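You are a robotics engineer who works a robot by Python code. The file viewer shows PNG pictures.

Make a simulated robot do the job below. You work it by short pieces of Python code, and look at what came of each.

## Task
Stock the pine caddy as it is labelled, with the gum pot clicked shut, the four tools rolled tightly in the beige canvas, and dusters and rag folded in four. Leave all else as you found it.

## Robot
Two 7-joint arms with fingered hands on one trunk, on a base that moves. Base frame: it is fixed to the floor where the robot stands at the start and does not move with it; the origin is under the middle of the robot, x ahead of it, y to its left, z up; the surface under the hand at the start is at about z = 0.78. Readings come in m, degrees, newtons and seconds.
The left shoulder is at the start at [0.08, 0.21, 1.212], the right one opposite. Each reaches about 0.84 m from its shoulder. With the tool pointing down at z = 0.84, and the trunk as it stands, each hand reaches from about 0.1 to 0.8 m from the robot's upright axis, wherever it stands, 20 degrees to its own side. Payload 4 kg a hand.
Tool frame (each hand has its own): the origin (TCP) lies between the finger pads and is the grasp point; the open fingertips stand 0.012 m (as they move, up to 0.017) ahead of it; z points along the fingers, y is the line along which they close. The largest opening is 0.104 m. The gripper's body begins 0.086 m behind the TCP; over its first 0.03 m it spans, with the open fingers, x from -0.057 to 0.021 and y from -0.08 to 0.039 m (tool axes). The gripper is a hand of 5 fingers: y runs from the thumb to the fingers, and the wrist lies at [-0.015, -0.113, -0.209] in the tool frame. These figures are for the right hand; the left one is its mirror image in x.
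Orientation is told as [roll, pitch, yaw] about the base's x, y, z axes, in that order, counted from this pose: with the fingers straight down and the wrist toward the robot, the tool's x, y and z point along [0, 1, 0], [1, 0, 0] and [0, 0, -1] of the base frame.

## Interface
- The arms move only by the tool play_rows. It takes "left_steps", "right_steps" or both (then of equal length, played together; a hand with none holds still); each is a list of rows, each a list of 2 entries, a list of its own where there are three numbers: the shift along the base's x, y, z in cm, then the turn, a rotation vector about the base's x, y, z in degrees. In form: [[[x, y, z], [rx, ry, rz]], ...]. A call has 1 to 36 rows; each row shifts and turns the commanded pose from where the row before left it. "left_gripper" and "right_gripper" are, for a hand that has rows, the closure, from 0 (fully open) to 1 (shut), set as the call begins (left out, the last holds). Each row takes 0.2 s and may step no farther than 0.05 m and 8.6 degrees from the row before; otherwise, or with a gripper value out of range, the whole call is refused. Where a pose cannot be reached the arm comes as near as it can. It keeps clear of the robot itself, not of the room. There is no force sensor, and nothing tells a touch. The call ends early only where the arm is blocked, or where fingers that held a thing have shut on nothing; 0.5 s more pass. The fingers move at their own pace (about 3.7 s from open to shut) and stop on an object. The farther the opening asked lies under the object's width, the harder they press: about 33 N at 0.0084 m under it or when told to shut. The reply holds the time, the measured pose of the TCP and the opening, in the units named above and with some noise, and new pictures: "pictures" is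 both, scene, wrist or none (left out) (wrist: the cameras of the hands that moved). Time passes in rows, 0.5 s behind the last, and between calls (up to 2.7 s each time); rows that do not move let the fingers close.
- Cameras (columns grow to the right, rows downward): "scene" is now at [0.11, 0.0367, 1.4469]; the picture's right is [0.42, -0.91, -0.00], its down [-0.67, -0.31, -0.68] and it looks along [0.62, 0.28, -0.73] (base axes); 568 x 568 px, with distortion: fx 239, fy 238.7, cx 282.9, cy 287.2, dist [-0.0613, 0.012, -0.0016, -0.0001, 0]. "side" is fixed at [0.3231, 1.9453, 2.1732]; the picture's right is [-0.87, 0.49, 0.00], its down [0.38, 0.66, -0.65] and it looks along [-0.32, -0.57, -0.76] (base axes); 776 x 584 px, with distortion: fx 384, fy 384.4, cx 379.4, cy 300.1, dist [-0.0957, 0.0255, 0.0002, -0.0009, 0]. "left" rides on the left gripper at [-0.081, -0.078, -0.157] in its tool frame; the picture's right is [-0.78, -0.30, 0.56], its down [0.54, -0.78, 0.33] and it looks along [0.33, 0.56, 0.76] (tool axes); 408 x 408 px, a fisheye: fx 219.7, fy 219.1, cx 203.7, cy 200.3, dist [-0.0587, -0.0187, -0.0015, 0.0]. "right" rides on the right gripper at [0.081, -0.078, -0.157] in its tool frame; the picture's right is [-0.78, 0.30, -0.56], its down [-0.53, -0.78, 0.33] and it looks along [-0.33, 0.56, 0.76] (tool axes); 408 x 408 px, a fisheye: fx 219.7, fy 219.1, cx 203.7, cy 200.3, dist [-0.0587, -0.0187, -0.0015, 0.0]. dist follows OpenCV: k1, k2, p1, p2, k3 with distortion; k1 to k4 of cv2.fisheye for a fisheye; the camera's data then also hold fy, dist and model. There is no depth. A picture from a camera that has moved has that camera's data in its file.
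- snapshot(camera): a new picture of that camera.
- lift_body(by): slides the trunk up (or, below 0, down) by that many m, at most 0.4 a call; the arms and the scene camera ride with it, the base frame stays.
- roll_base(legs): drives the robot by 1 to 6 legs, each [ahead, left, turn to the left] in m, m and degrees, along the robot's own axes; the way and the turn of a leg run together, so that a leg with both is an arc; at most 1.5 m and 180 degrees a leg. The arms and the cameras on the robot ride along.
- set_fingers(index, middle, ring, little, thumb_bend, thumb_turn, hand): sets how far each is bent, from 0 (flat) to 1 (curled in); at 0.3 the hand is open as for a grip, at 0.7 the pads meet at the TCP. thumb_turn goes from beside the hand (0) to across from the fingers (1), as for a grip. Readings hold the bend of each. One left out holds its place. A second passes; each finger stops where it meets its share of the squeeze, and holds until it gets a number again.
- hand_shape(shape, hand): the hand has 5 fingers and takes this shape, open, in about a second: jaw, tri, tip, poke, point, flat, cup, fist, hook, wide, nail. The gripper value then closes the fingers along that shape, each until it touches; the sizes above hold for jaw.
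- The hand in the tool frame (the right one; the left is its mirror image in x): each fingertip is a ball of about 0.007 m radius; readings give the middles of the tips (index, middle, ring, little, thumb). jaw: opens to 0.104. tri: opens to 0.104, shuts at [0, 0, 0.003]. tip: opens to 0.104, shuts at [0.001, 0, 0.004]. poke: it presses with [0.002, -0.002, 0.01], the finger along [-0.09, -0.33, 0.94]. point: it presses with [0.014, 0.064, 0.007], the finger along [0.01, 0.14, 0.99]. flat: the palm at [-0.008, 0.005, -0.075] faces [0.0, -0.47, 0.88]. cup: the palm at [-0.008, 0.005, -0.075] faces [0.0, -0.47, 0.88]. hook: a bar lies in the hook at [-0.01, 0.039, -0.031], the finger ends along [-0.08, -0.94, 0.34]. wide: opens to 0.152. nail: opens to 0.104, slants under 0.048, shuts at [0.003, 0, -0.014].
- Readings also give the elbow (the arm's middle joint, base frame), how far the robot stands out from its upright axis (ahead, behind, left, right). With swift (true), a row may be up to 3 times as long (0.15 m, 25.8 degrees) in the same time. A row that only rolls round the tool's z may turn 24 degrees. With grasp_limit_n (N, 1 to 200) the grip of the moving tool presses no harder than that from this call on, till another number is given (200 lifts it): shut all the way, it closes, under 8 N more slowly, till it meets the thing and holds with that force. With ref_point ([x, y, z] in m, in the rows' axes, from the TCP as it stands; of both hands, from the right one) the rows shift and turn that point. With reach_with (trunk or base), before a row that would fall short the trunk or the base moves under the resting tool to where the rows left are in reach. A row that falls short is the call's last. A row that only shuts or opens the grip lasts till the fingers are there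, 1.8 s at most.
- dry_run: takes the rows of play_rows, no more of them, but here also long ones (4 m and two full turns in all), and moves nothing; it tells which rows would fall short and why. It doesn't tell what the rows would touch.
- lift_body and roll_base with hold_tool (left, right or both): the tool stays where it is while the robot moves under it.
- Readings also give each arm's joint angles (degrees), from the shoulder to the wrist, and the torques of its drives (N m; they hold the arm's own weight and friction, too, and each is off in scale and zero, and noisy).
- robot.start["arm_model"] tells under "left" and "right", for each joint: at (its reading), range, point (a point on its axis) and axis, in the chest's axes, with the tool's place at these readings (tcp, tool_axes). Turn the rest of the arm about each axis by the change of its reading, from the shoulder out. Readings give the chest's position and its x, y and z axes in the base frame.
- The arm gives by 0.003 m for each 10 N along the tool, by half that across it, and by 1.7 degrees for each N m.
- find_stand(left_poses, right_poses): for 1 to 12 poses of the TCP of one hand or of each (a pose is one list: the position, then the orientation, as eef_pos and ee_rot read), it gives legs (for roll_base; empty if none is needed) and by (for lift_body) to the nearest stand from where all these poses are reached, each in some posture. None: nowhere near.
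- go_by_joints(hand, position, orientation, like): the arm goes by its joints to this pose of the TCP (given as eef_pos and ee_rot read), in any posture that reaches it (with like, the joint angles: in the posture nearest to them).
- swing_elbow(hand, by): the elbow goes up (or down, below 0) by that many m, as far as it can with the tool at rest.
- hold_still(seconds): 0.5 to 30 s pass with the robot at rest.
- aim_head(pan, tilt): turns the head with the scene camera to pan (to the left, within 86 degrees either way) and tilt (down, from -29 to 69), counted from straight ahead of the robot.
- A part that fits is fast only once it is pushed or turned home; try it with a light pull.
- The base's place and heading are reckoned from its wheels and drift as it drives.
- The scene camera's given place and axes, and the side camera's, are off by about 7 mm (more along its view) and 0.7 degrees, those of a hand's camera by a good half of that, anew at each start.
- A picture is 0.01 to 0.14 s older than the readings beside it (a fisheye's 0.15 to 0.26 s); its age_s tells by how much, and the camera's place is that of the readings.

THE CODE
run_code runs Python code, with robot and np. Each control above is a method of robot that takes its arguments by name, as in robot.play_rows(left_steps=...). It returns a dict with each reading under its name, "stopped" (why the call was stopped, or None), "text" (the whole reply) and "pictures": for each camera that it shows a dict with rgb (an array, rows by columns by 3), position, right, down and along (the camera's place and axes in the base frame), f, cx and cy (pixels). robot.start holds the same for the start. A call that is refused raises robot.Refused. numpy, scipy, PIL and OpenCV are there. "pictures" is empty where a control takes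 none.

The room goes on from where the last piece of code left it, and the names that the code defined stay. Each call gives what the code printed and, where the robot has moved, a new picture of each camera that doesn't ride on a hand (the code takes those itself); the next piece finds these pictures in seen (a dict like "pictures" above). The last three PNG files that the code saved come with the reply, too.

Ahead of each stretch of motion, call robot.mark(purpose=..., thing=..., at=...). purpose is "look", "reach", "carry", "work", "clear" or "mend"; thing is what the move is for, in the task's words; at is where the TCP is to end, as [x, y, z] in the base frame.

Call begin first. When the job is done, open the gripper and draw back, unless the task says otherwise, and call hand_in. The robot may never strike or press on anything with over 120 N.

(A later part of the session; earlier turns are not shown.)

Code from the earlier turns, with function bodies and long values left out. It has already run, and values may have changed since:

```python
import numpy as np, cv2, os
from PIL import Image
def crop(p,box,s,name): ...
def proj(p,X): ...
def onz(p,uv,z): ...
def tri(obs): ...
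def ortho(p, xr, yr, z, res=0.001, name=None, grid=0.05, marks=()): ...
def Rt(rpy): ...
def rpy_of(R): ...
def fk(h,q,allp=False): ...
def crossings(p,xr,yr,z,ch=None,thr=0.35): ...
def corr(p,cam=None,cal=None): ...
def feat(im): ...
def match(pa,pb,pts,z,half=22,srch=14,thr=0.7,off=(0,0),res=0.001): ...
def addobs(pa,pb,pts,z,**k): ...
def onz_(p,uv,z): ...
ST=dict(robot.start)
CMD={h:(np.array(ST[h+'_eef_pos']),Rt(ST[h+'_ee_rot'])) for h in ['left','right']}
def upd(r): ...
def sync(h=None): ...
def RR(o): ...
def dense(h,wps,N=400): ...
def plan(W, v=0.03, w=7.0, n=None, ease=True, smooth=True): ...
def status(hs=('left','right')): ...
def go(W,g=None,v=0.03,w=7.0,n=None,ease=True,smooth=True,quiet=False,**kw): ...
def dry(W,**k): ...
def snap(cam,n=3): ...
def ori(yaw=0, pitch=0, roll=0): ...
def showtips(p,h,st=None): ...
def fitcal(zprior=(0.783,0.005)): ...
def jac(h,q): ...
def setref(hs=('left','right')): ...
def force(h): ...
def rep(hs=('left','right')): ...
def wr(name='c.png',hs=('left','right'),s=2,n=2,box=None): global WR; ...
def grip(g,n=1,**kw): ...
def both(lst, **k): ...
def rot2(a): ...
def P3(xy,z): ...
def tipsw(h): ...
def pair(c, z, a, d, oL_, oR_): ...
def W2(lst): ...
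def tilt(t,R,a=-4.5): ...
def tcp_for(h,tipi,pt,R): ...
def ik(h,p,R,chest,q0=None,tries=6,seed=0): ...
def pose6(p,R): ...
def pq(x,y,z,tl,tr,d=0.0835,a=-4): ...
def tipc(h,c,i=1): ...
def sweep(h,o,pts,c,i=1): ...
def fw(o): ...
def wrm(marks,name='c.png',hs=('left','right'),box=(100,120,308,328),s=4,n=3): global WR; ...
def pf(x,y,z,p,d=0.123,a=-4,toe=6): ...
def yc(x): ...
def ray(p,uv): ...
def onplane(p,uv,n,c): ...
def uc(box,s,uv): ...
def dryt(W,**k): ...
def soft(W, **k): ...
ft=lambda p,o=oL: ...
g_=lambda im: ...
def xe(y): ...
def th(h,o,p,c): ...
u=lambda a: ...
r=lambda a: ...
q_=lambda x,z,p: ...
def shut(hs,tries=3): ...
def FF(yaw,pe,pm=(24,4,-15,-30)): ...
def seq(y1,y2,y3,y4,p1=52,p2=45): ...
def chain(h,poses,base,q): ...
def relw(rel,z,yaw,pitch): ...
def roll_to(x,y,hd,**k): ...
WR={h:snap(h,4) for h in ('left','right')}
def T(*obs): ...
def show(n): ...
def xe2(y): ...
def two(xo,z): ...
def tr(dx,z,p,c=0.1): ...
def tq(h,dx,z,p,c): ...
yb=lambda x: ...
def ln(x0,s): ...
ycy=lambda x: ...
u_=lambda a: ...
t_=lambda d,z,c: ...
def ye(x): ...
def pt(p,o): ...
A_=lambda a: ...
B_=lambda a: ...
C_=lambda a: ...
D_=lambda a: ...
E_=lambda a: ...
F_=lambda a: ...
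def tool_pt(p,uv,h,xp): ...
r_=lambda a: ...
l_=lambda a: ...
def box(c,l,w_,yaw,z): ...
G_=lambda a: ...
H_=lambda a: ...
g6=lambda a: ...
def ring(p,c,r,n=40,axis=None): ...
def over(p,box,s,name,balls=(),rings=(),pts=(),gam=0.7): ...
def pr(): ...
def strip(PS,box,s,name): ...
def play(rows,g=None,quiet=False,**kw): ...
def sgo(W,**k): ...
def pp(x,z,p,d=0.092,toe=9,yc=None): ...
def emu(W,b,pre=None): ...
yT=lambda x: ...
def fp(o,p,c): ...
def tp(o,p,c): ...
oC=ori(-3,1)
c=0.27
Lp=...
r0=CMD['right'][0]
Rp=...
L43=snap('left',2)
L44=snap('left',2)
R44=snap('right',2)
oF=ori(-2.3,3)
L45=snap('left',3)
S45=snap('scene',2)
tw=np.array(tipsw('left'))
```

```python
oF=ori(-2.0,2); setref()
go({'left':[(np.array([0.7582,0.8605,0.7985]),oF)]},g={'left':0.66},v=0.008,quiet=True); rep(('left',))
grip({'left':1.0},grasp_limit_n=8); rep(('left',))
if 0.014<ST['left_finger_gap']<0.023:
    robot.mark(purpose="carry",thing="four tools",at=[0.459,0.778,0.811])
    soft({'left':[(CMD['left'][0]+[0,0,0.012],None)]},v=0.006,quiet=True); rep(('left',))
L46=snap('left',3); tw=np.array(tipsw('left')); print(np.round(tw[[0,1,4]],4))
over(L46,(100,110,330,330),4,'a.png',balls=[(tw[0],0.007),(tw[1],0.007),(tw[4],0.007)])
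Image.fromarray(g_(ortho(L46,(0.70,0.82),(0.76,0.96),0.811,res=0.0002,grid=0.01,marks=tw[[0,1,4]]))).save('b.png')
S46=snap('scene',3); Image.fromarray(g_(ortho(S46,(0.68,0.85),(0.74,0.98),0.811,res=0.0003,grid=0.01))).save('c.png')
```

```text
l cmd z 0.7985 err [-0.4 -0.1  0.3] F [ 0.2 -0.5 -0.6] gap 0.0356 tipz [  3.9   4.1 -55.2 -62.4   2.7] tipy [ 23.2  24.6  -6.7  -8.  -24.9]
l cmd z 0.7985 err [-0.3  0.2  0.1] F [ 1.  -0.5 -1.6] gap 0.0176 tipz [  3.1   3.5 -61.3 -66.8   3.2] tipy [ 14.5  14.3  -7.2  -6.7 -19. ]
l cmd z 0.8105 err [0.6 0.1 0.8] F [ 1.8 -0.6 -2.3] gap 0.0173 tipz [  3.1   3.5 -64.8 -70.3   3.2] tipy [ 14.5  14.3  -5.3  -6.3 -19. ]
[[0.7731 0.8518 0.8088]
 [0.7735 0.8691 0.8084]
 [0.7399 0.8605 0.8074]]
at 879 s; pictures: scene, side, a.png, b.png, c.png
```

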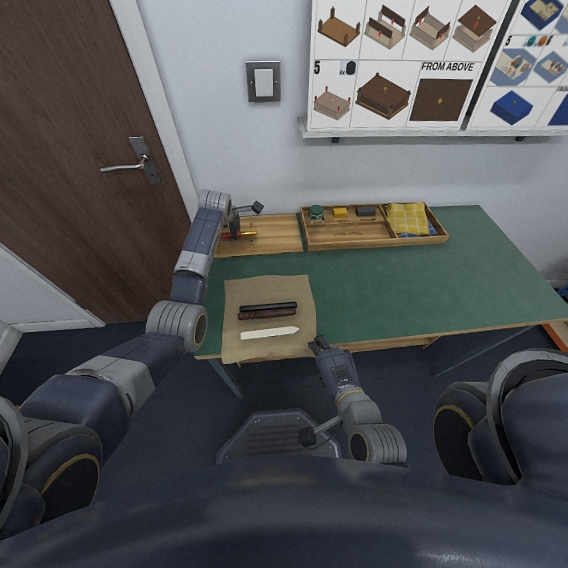

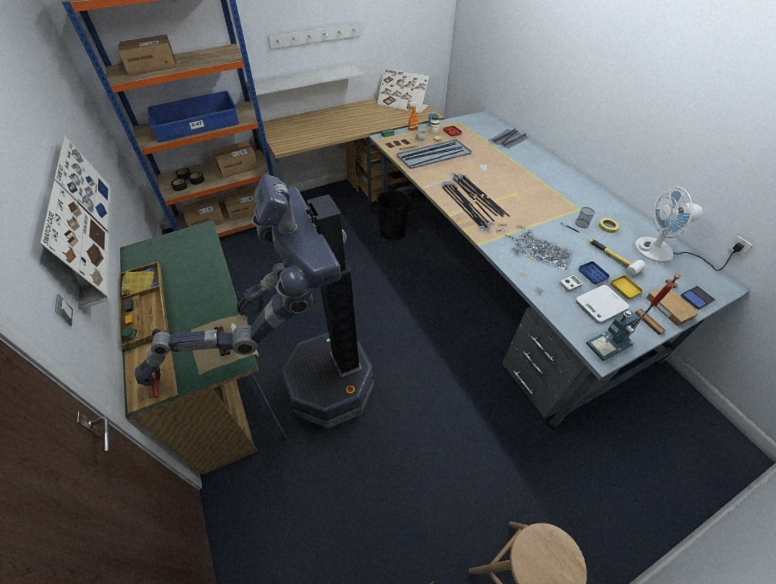

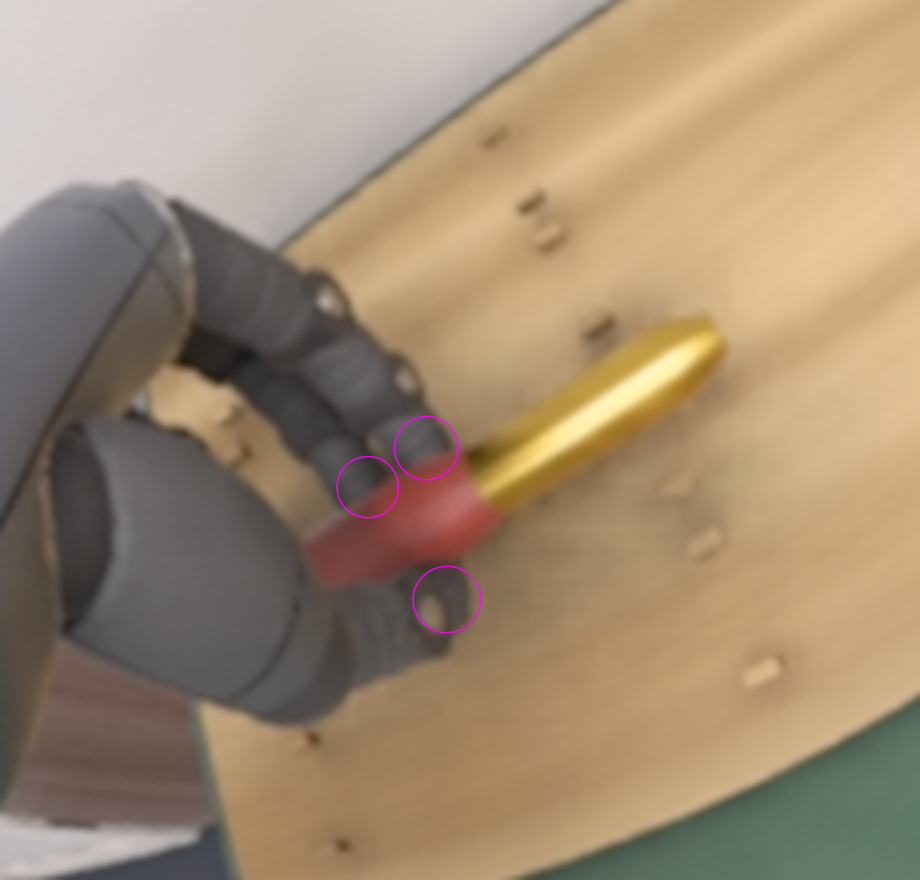

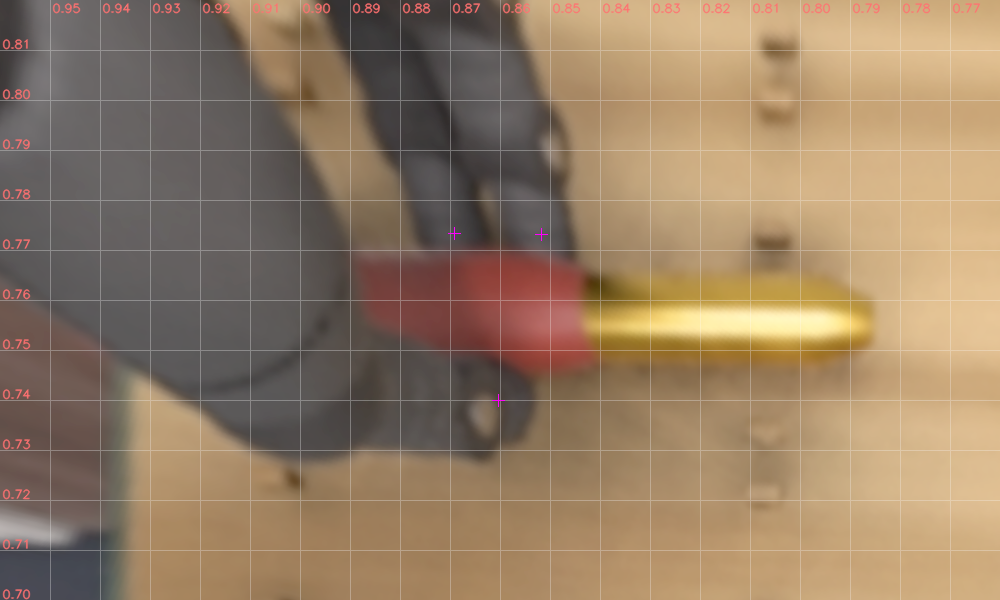

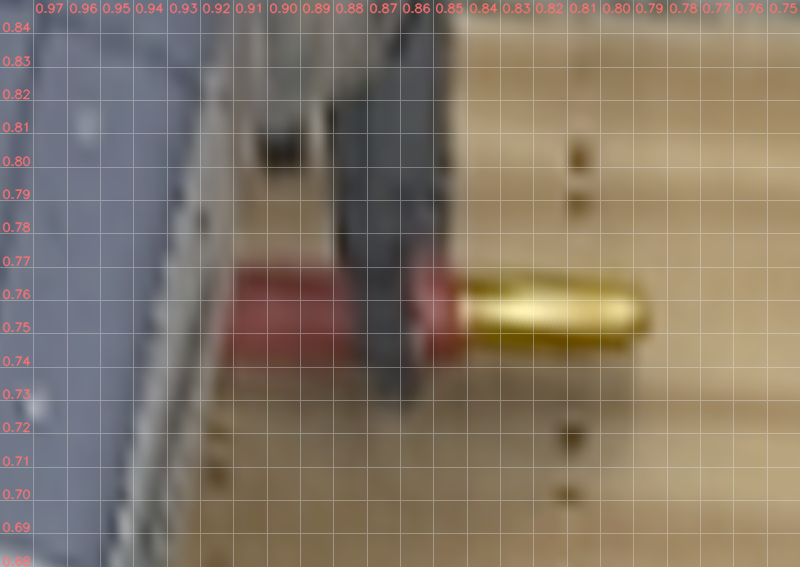

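```python
oC=ori(-2.8,-6)
sgo({'left':[(np.array([0.735,0.855,0.835]),None),(np.array([0.60,0.815,0.845]),ori(-2.5,-2)),(np.array([0.475,0.780,0.835]),oC),(np.array([0.4622,0.778,0.819]),oC)]},v=0.028)
setref()
L47=snap('left',2); tw=np.array(tipsw('left')); print(np.round(tw[[0,1,4]],4))
ims=[g_(ortho(L47,(0.42,0.50),(0.68,0.82),z,res=0.00015,grid=0.01)) for z in (ST['left_eef_pos'][2]-0.0003,0.793)]
Image.fromarray(np.vstack(ims)).save('a.png')
R47=snap('right',2); over(R47,(80,50,240,210),6,'b.png')
```

```text
left pos [0.4615, 0.7778, 0.8204] rot [-0.1, 5.9, -2.8] gap 0.0173 err mm [-0.7 -0.2  1.4] q [-26.9, 21.8, -11.6, 103.8, -14.9, -100.0, 33.3] tq [-0.21, 9.43, 0.44, 4.96, -0.3, 0.62, -0.04]
[[0.4752 0.7688 0.8158]
 [0.4758 0.7861 0.8154]
 [0.4423 0.778  0.8192]]
at 882 s; pictures: scene, side, a.png, b.png
```

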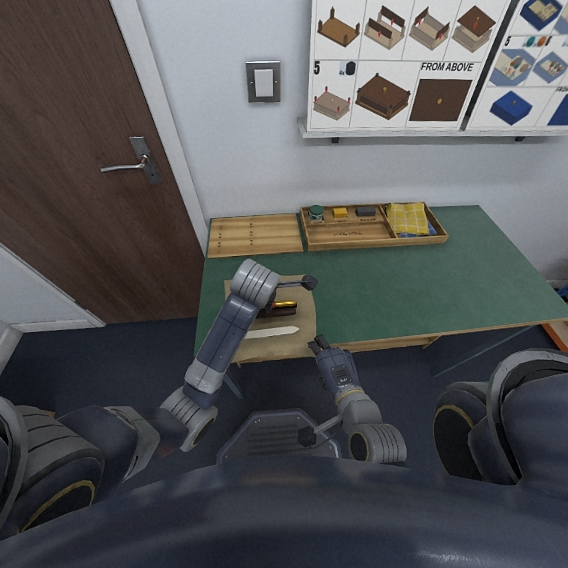

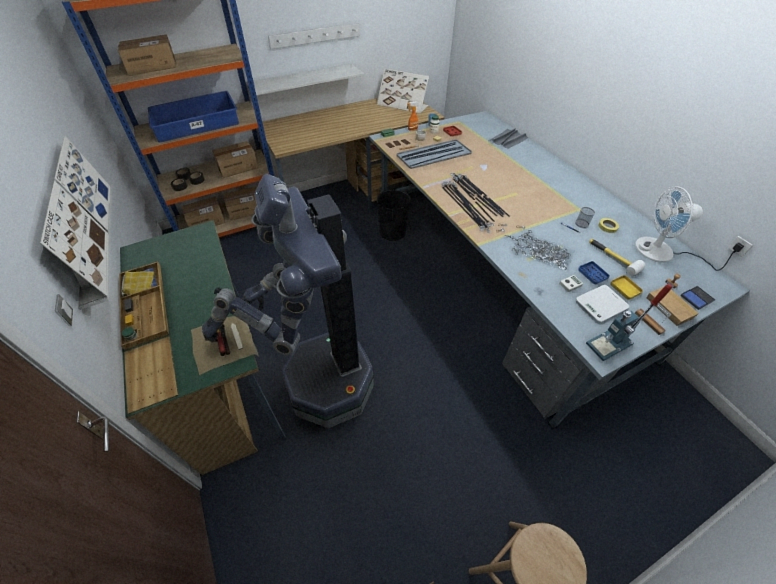

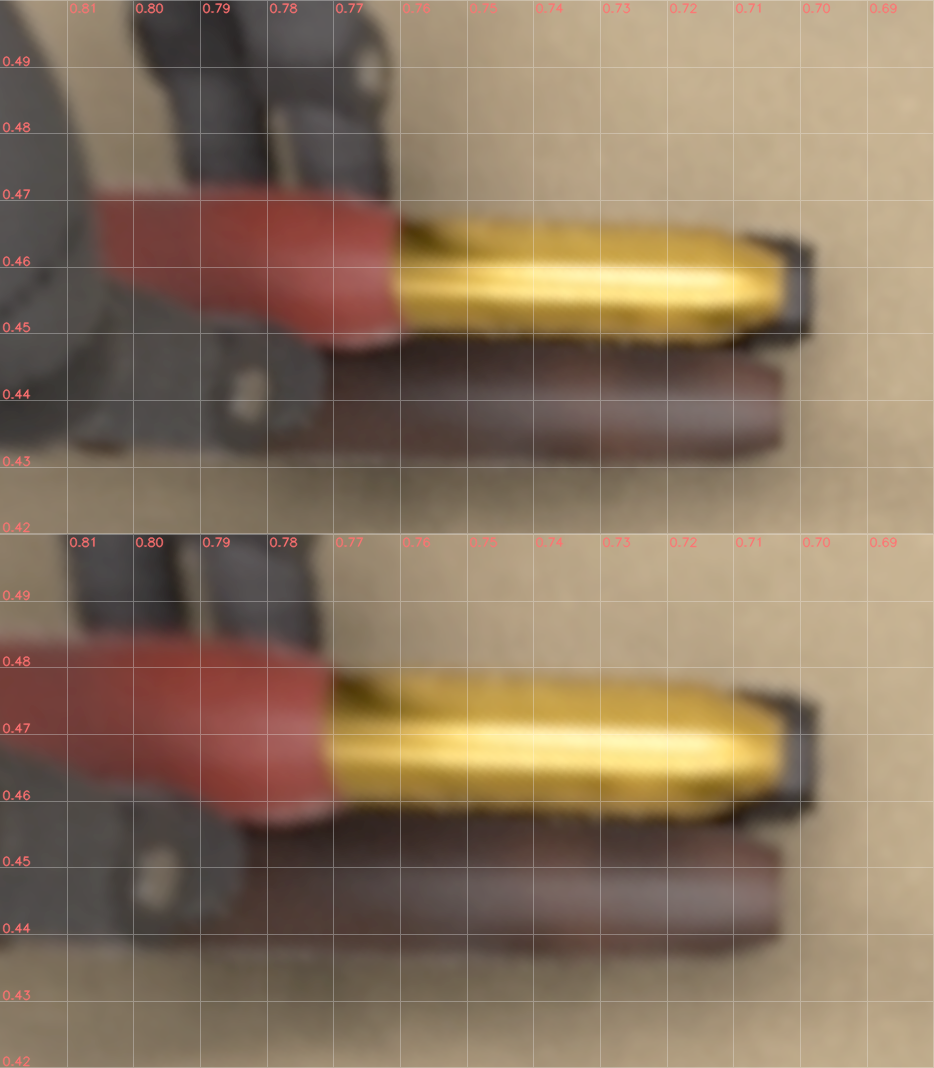

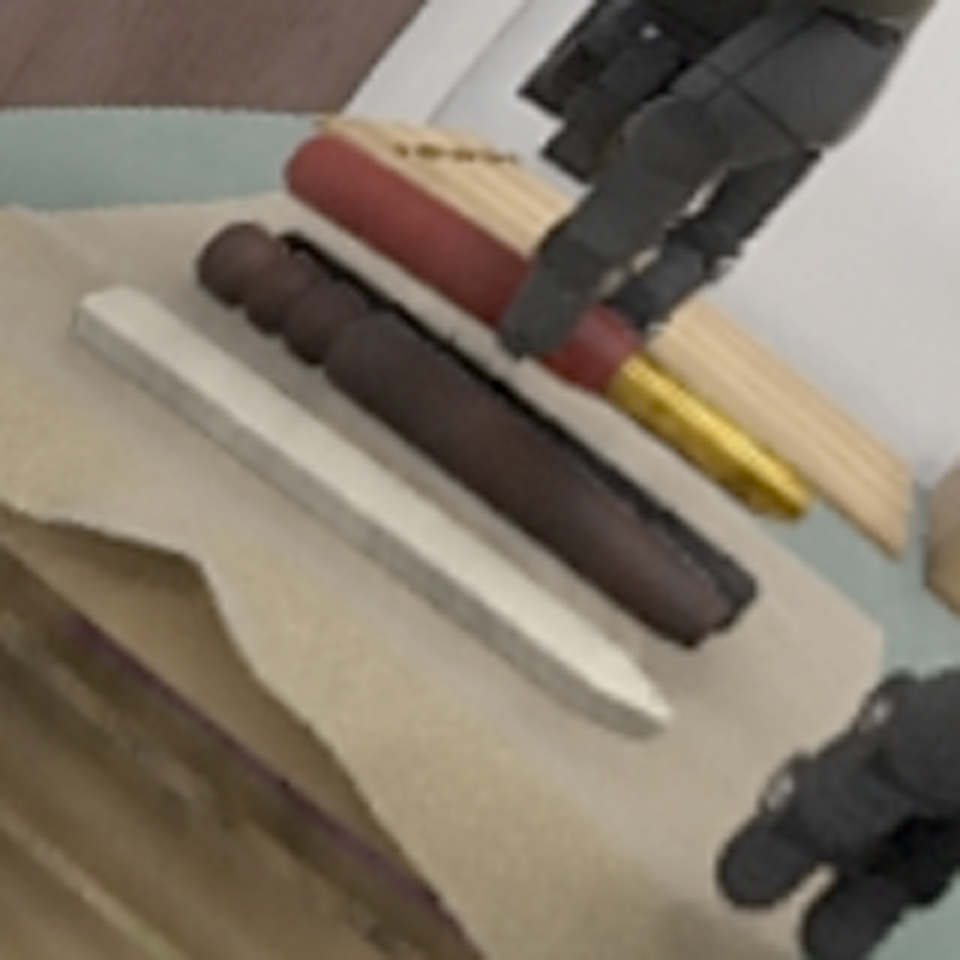

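```python
go({'left':[(np.array([0.463,0.778,0.8095]),oC)]},v=0.003,quiet=True); rep(('left',)); print(ST['left_eef_pos'])
R48=snap('right',1); over(R48,(80,50,240,210),5,'a.png')
robot.mark(purpose="clear",thing="four tools",at=[0.46,0.785,0.85])
try: go({'left':[(np.array([0.463,0.778,0.8105]),oC)]},g={'left':0.745},n=3,quiet=True)
except RuntimeError: pass
rep(('left',))
R48=snap('right',1); over(R48,(80,50,240,210),5,'b.png')
L48=snap('left',1)
Image.fromarray(g_(ortho(L48,(0.41,0.51),(0.68,0.82),0.80,res=0.00015,grid=0.01))).save('c.png')
```

```text
l cmd z 0.8095 err [0.2 0.  2.2] F [ 0.1 -0.   3.9] gap 0.0173 tipz [  4.5   3.1 -64.8 -70.3   3.2] tipy [ 12.5  13.   -5.3  -6.3 -19. ]
[0.4632, 0.778, 0.8117]
l cmd z 0.8105 err [0.2 0.1 1.4] F [ 1.1 -1.2  2.9] gap 0.0259 tipz [  4.4   3.4 -64.6 -70.3   2.8] tipy [ 19.   18.7  -5.6  -6.3 -20.3]
at 886 s; pictures: scene, side, a.png, b.png, c.png
```

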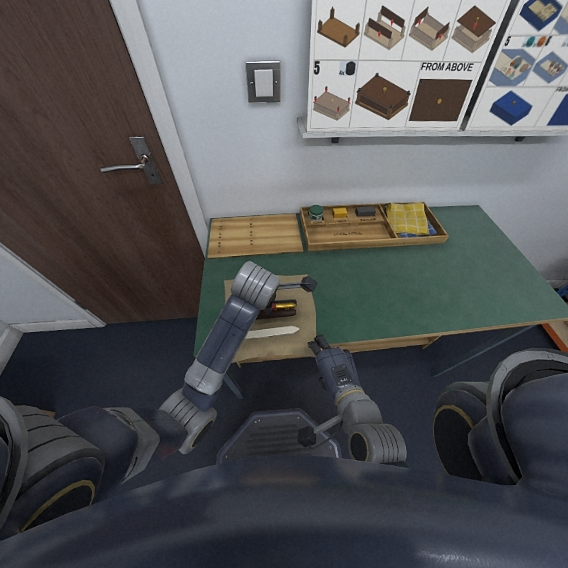

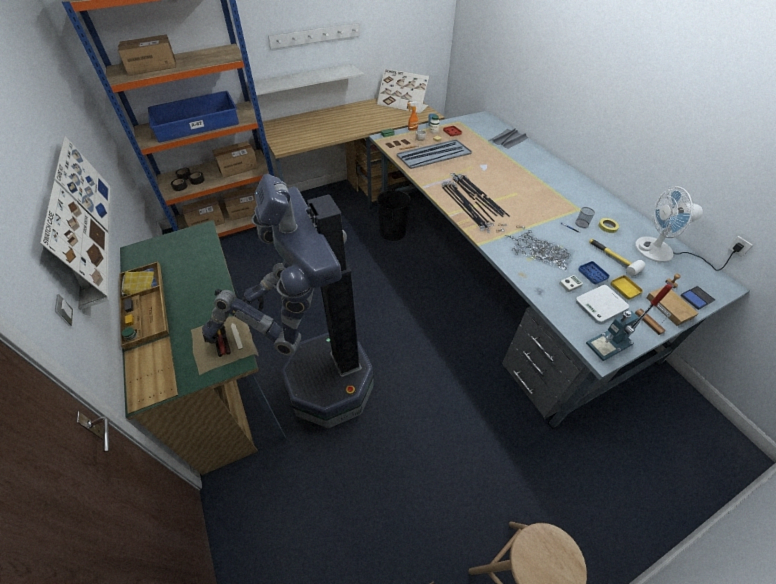

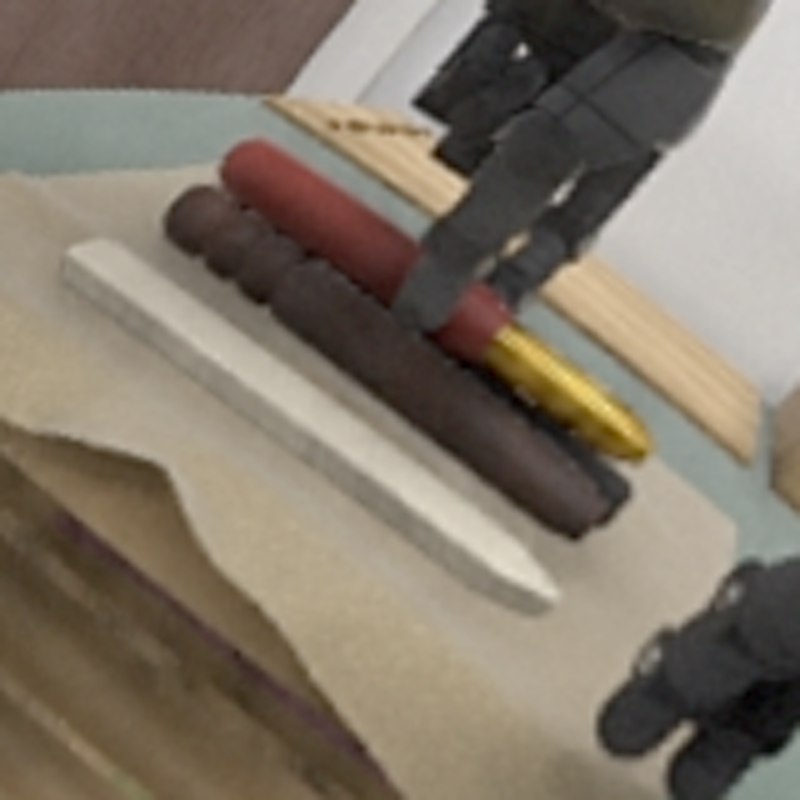

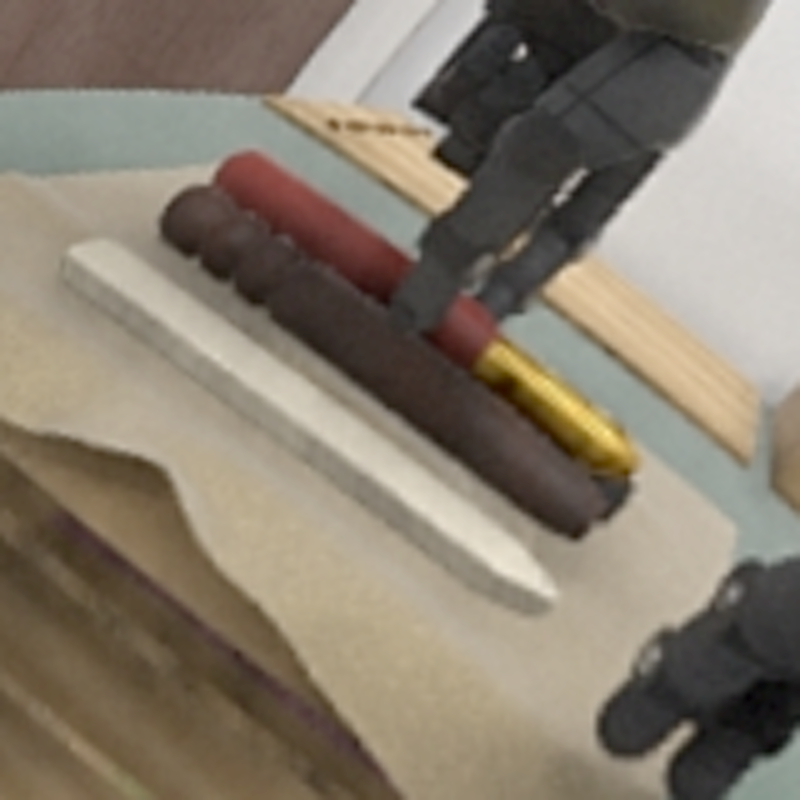

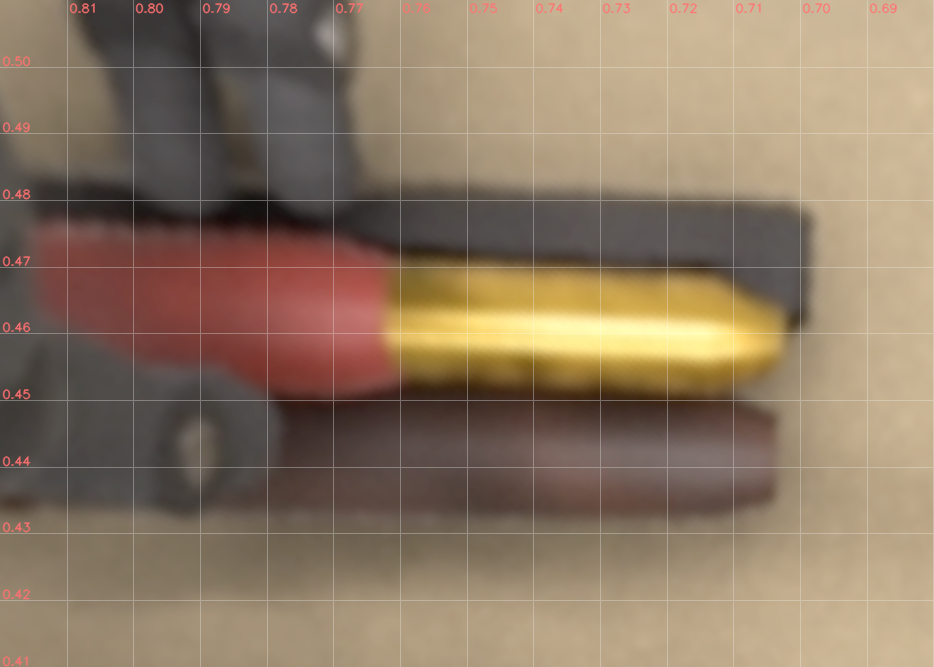

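```python
sgo({'left':[(np.array([0.463,0.778,0.822]),oC),(np.array([0.461,0.782,0.84]),ori(-3,0))]},v=0.012)
R49=snap('right',2); over(R49,(80,50,240,210),5,'b.png')
L49=snap('left',2)
Image.fromarray(g_(ortho(L49,(0.37,0.52),(0.68,0.88),0.795,res=0.0002,grid=0.01))).save('c.png')
D49=snap('side',3); over(D49,(180,305,270,385),10,'a.png')
```

```text
left pos [0.4606, 0.7822, 0.8412] rot [-0.2, 0.1, -3.2] gap 0.0266 err mm [-0.4  0.2  1.2] q [-27.1, 19.9, -13.1, 109.1, -18.7, -98.7, 32.9] tq [-0.35, 8.55, 0.34, 4.65, -0.36, 0.66, 0.01]
at 888 s; pictures: scene, side, b.png, c.png, a.png
```

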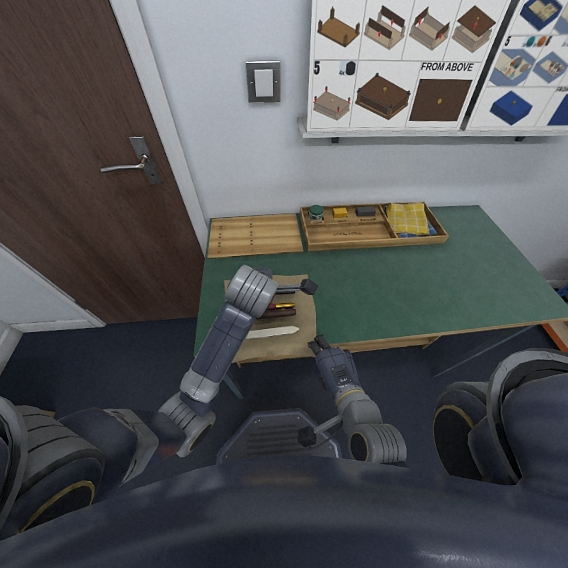

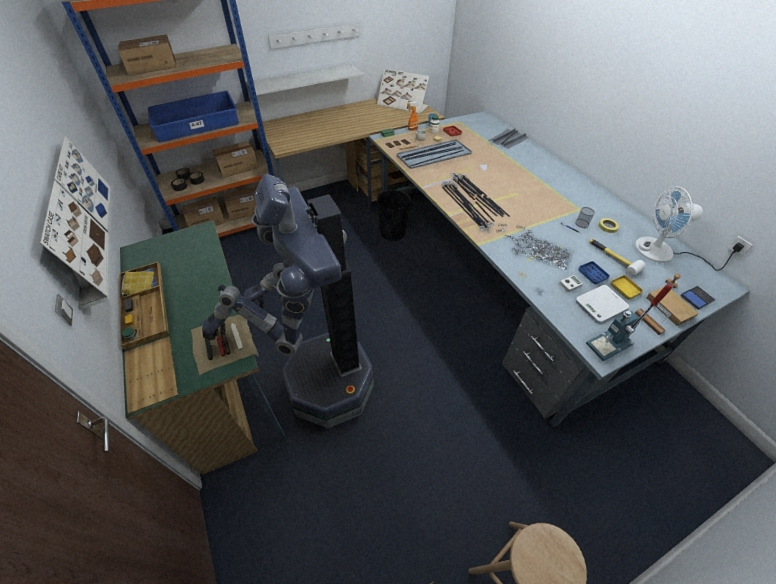

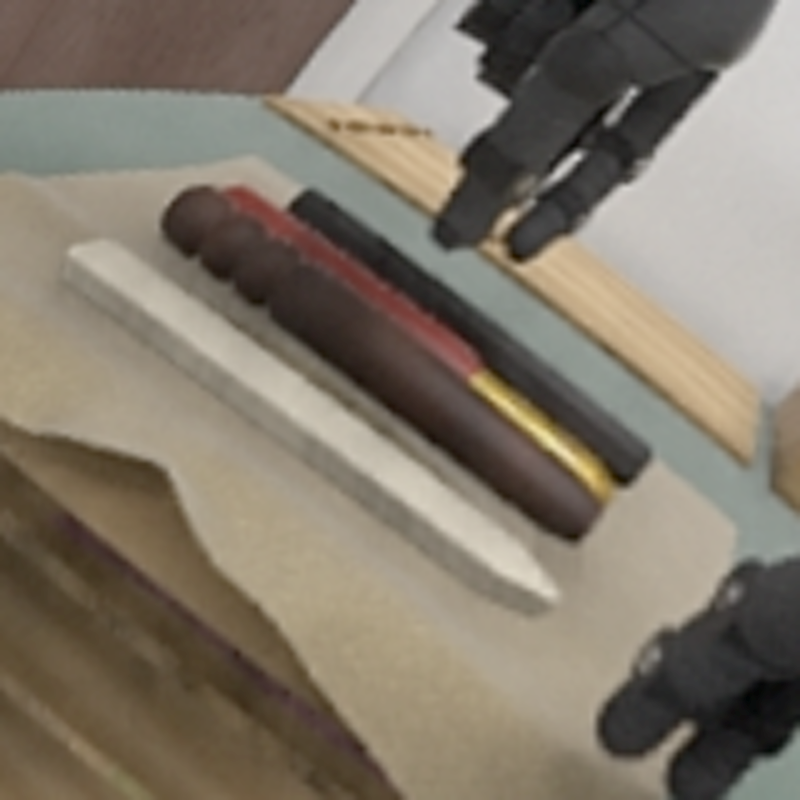

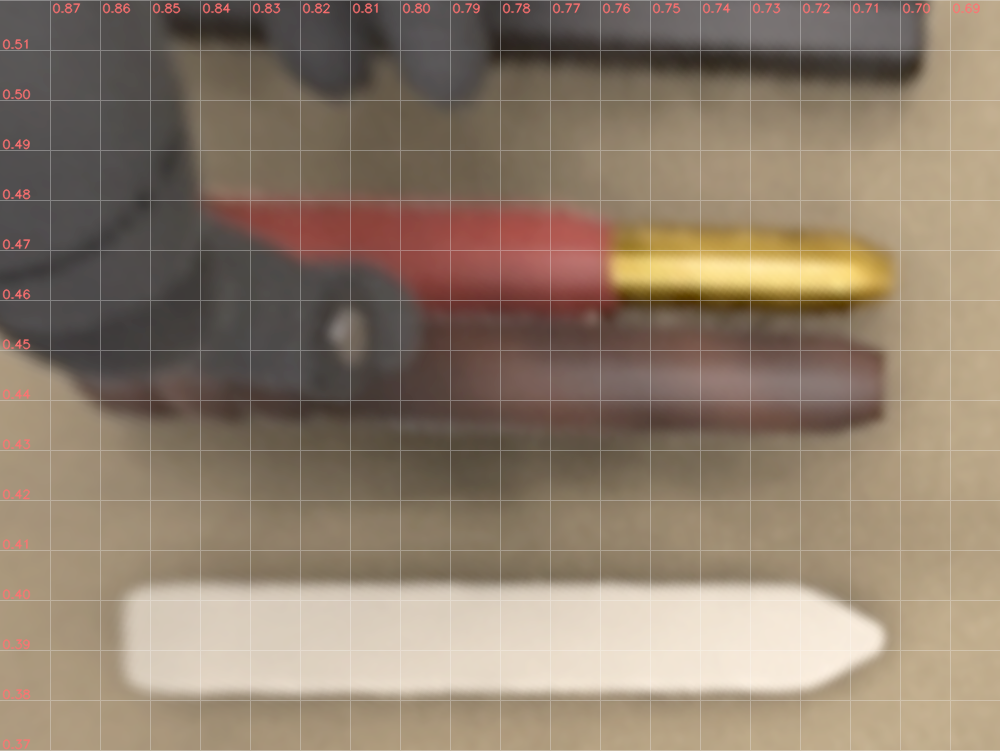

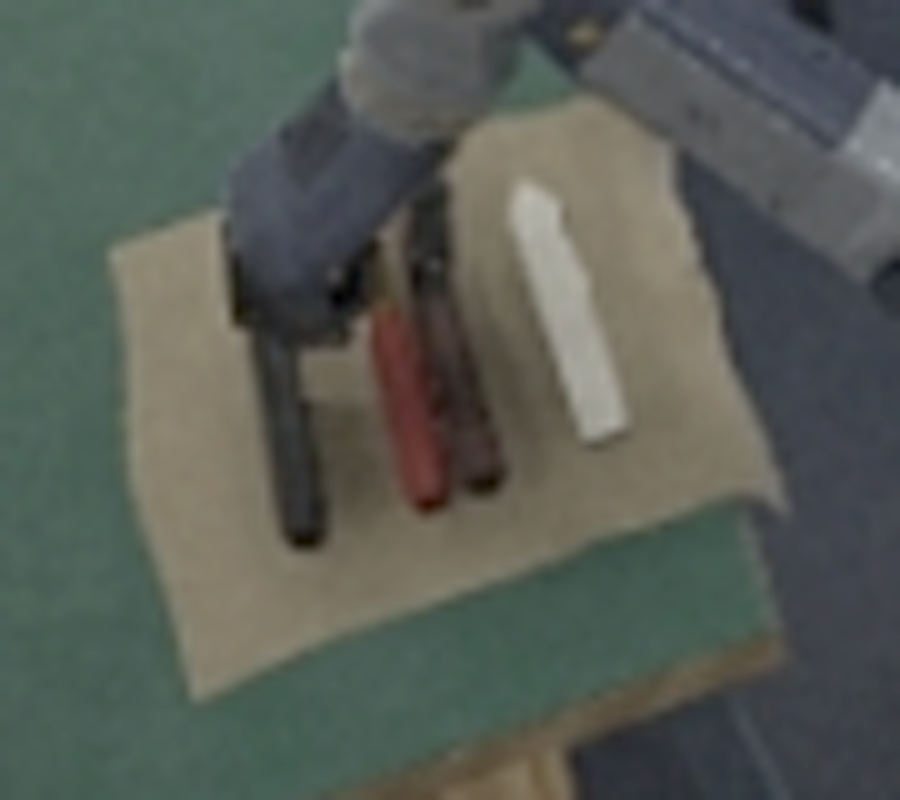

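```python
oC=ori(-3.5,1)
robot.mark(purpose="mend",thing="four tools",at=[0.521,0.779,0.7955])
sgo({'left':[(np.array([0.51,0.779,0.833]),oC),(np.array([0.5205,0.7785,0.815]),oC)]},g={'left':0.68},v=0.02,grasp_limit_n=8)
L50=snap('left',2); tw=np.array(tipsw('left')); print(np.round(tw[[0,1,4]],4))
Image.fromarray(g_(ortho(L50,(0.42,0.56),(0.68,0.88),0.792,res=0.0002,grid=0.01,marks=tw[[0,1,4]]))).save('c.png')
```

```text
left pos [0.5201, 0.7791, 0.8154] rot [-0.1, -0.6, -3.2] gap 0.0328 err mm [-0.4  0.6  0.4] q [-23.8, 23.8, -11.0, 97.0, -16.1, -88.5, 30.9] tq [0.13, 9.12, 0.5, 5.86, -0.37, 0.87, -0.05]
[[0.544  0.768  0.8115]
 [0.5445 0.786  0.8111]
 [0.4961 0.7798 0.8124]]
at 889 s; pictures: scene, side, c.png
```

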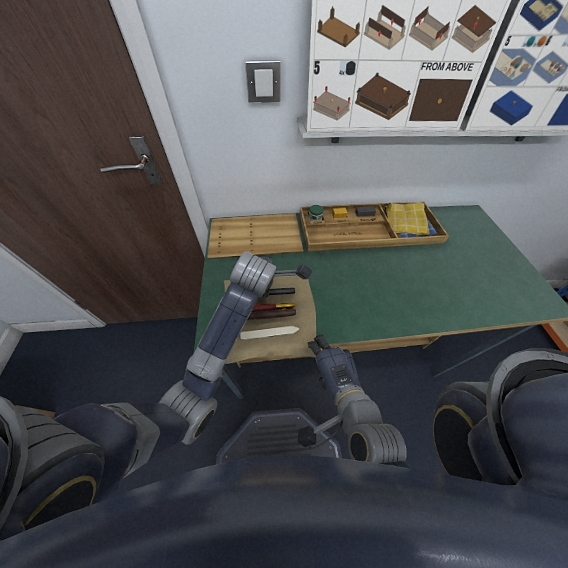

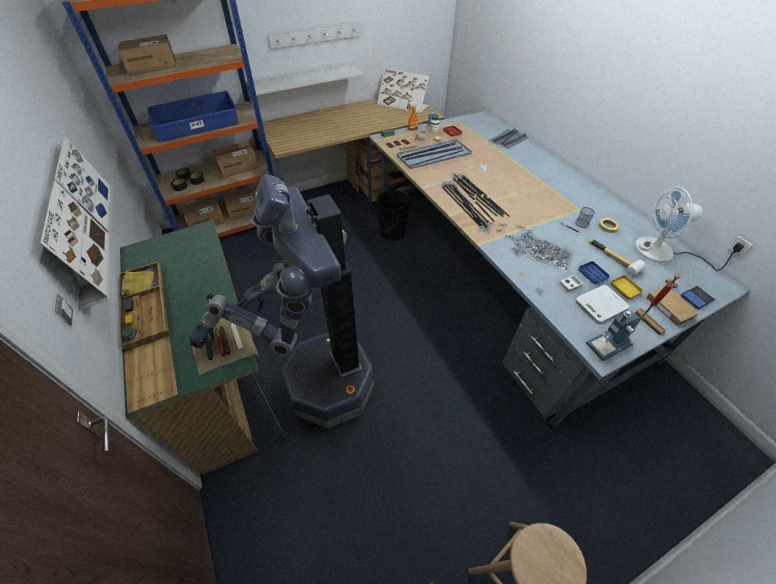

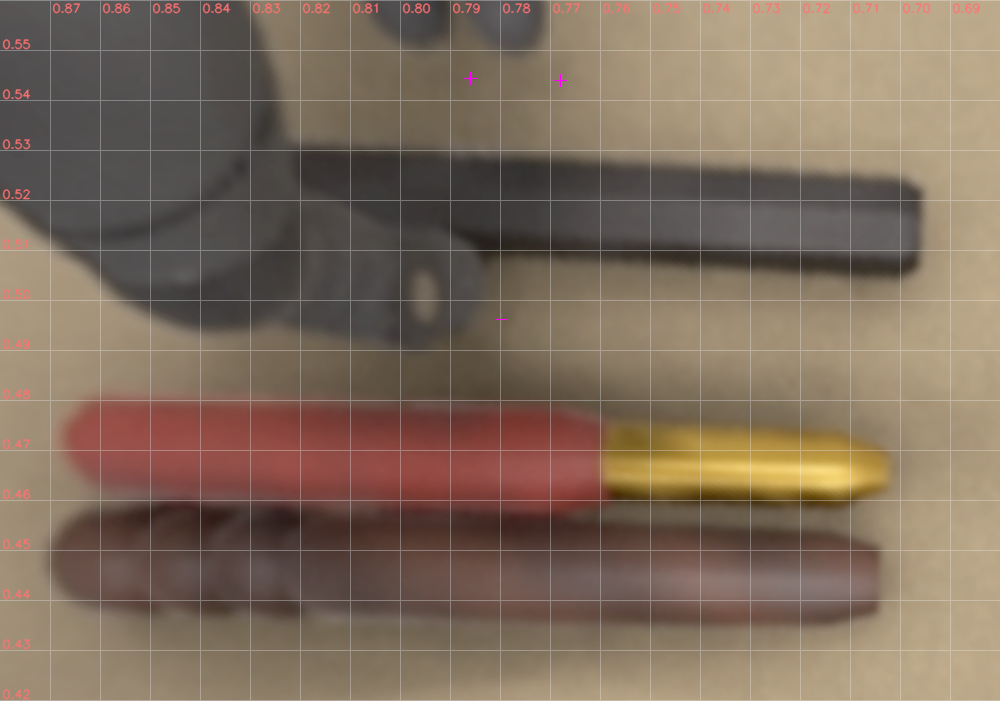

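```python
import inspect
status()
```

```text
left pos [0.5201, 0.7791, 0.8154] rot [-0.1, -0.6, -3.2] gap 0.0328 err mm [-0.4  0.6  0.4] q [-23.8, 23.8, -11.0, 97.0, -16.1, -88.5, 30.9] tq [0.13, 9.12, 0.5, 5.86, -0.37, 0.87, -0.05]
right pos [0.2976, 0.6703, 0.7858] rot [0.0, -24.9, 6.0] gap 0.0716 err mm [-0.1  0.5 -0.3] q [6.3, -63.5, -15.2, 130.3, 8.7, -6.8, -24.7] tq [-0.11, -4.96, -0.99, 6.3, 0.07, 1.06, -0.09]
at 889 s; pictures: none, as the robot has not moved
```

```python
S=snap('scene',3); D=snap('side',2)
im=ortho(S,(0.28,0.64),(0.60,0.96),0.792,0.0005,'a.png')
wr('b.png')
over(D,(170,290,290,400),7,'c.png')
print(ST['left_fingertips'])
```

```text
[[-0.0097, 0.0244, 0.0042], [0.0083, 0.0239, 0.0045], [0.0251, -0.0077, -0.054], [0.0351, -0.0082, -0.0627], [-0.0006, -0.024, 0.0027]]
at 889 s; pictures: a.png, b.png, c.png
```

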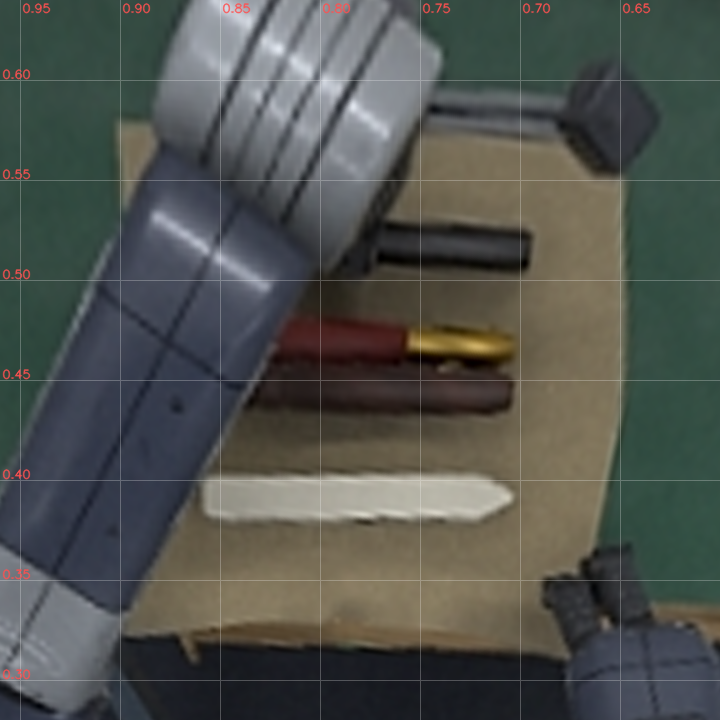

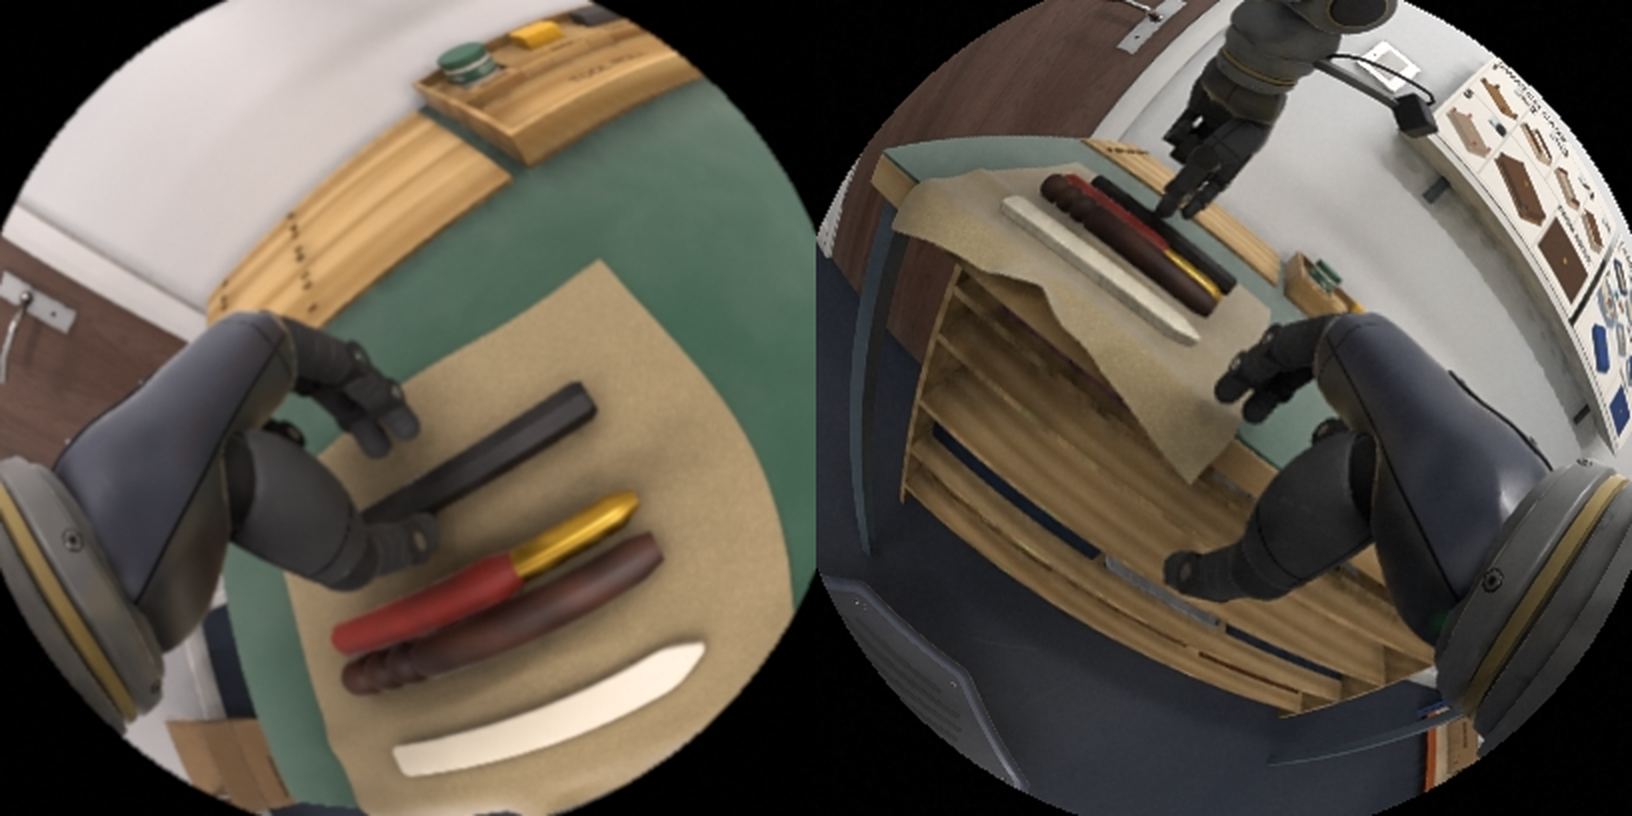

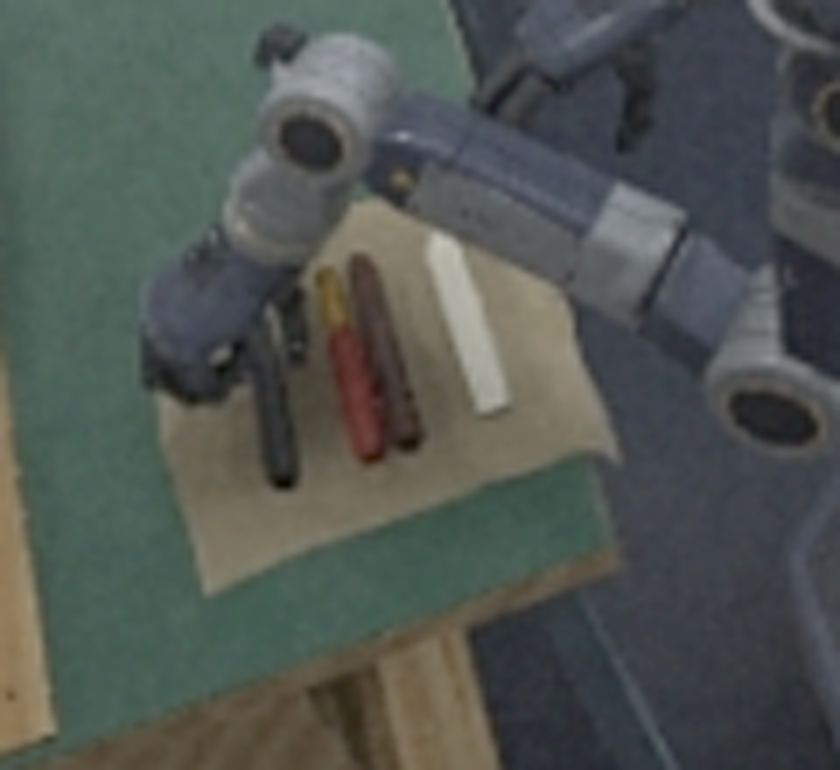

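```python
robot.mark(purpose='reach',thing='black tool',at=[0.5195,0.7785,0.7955])
setref(('left',))
go({'left':[((0.5195,0.7785,0.7958),oC)]},v=0.008,quiet=True)
rep(('left',))
for i in range(2):
    grip({'left':1.0},grasp_limit_n=8); rep(('left',))
    if i==0 and abs(ST['left_finger_gap']-0.0165)<0.003: break
print(ST['left_fingertips'])
wr('b.png',s=2)
over(WR['right'],(80,50,240,210),5,'c.png')
```

```text
l cmd z 0.7958 err [-0.1  0.4  0.5] F [ 0.2 -0.  -0.2] gap 0.0328 tipz [  4.2   4.5 -54.  -62.7   2.7] tipy [ 24.4  23.9  -7.7  -8.2 -24. ]
l cmd z 0.7958 err [-0.5  0.3  0.7] F [ 0.6 -0.2  0.1] gap 0.0148 tipz [  4.1   3.2 -60.3 -66.    2.7] tipy [ 13.5  14.4  -6.5  -8.6 -15.5]
[[-0.0091, 0.0135, 0.0041], [0.0091, 0.0144, 0.0032], [0.0248, -0.0065, -0.0603], [0.035, -0.0086, -0.066], [0.0003, -0.0155, 0.0027]]
at 892 s; pictures: scene, side, b.png, c.png
```

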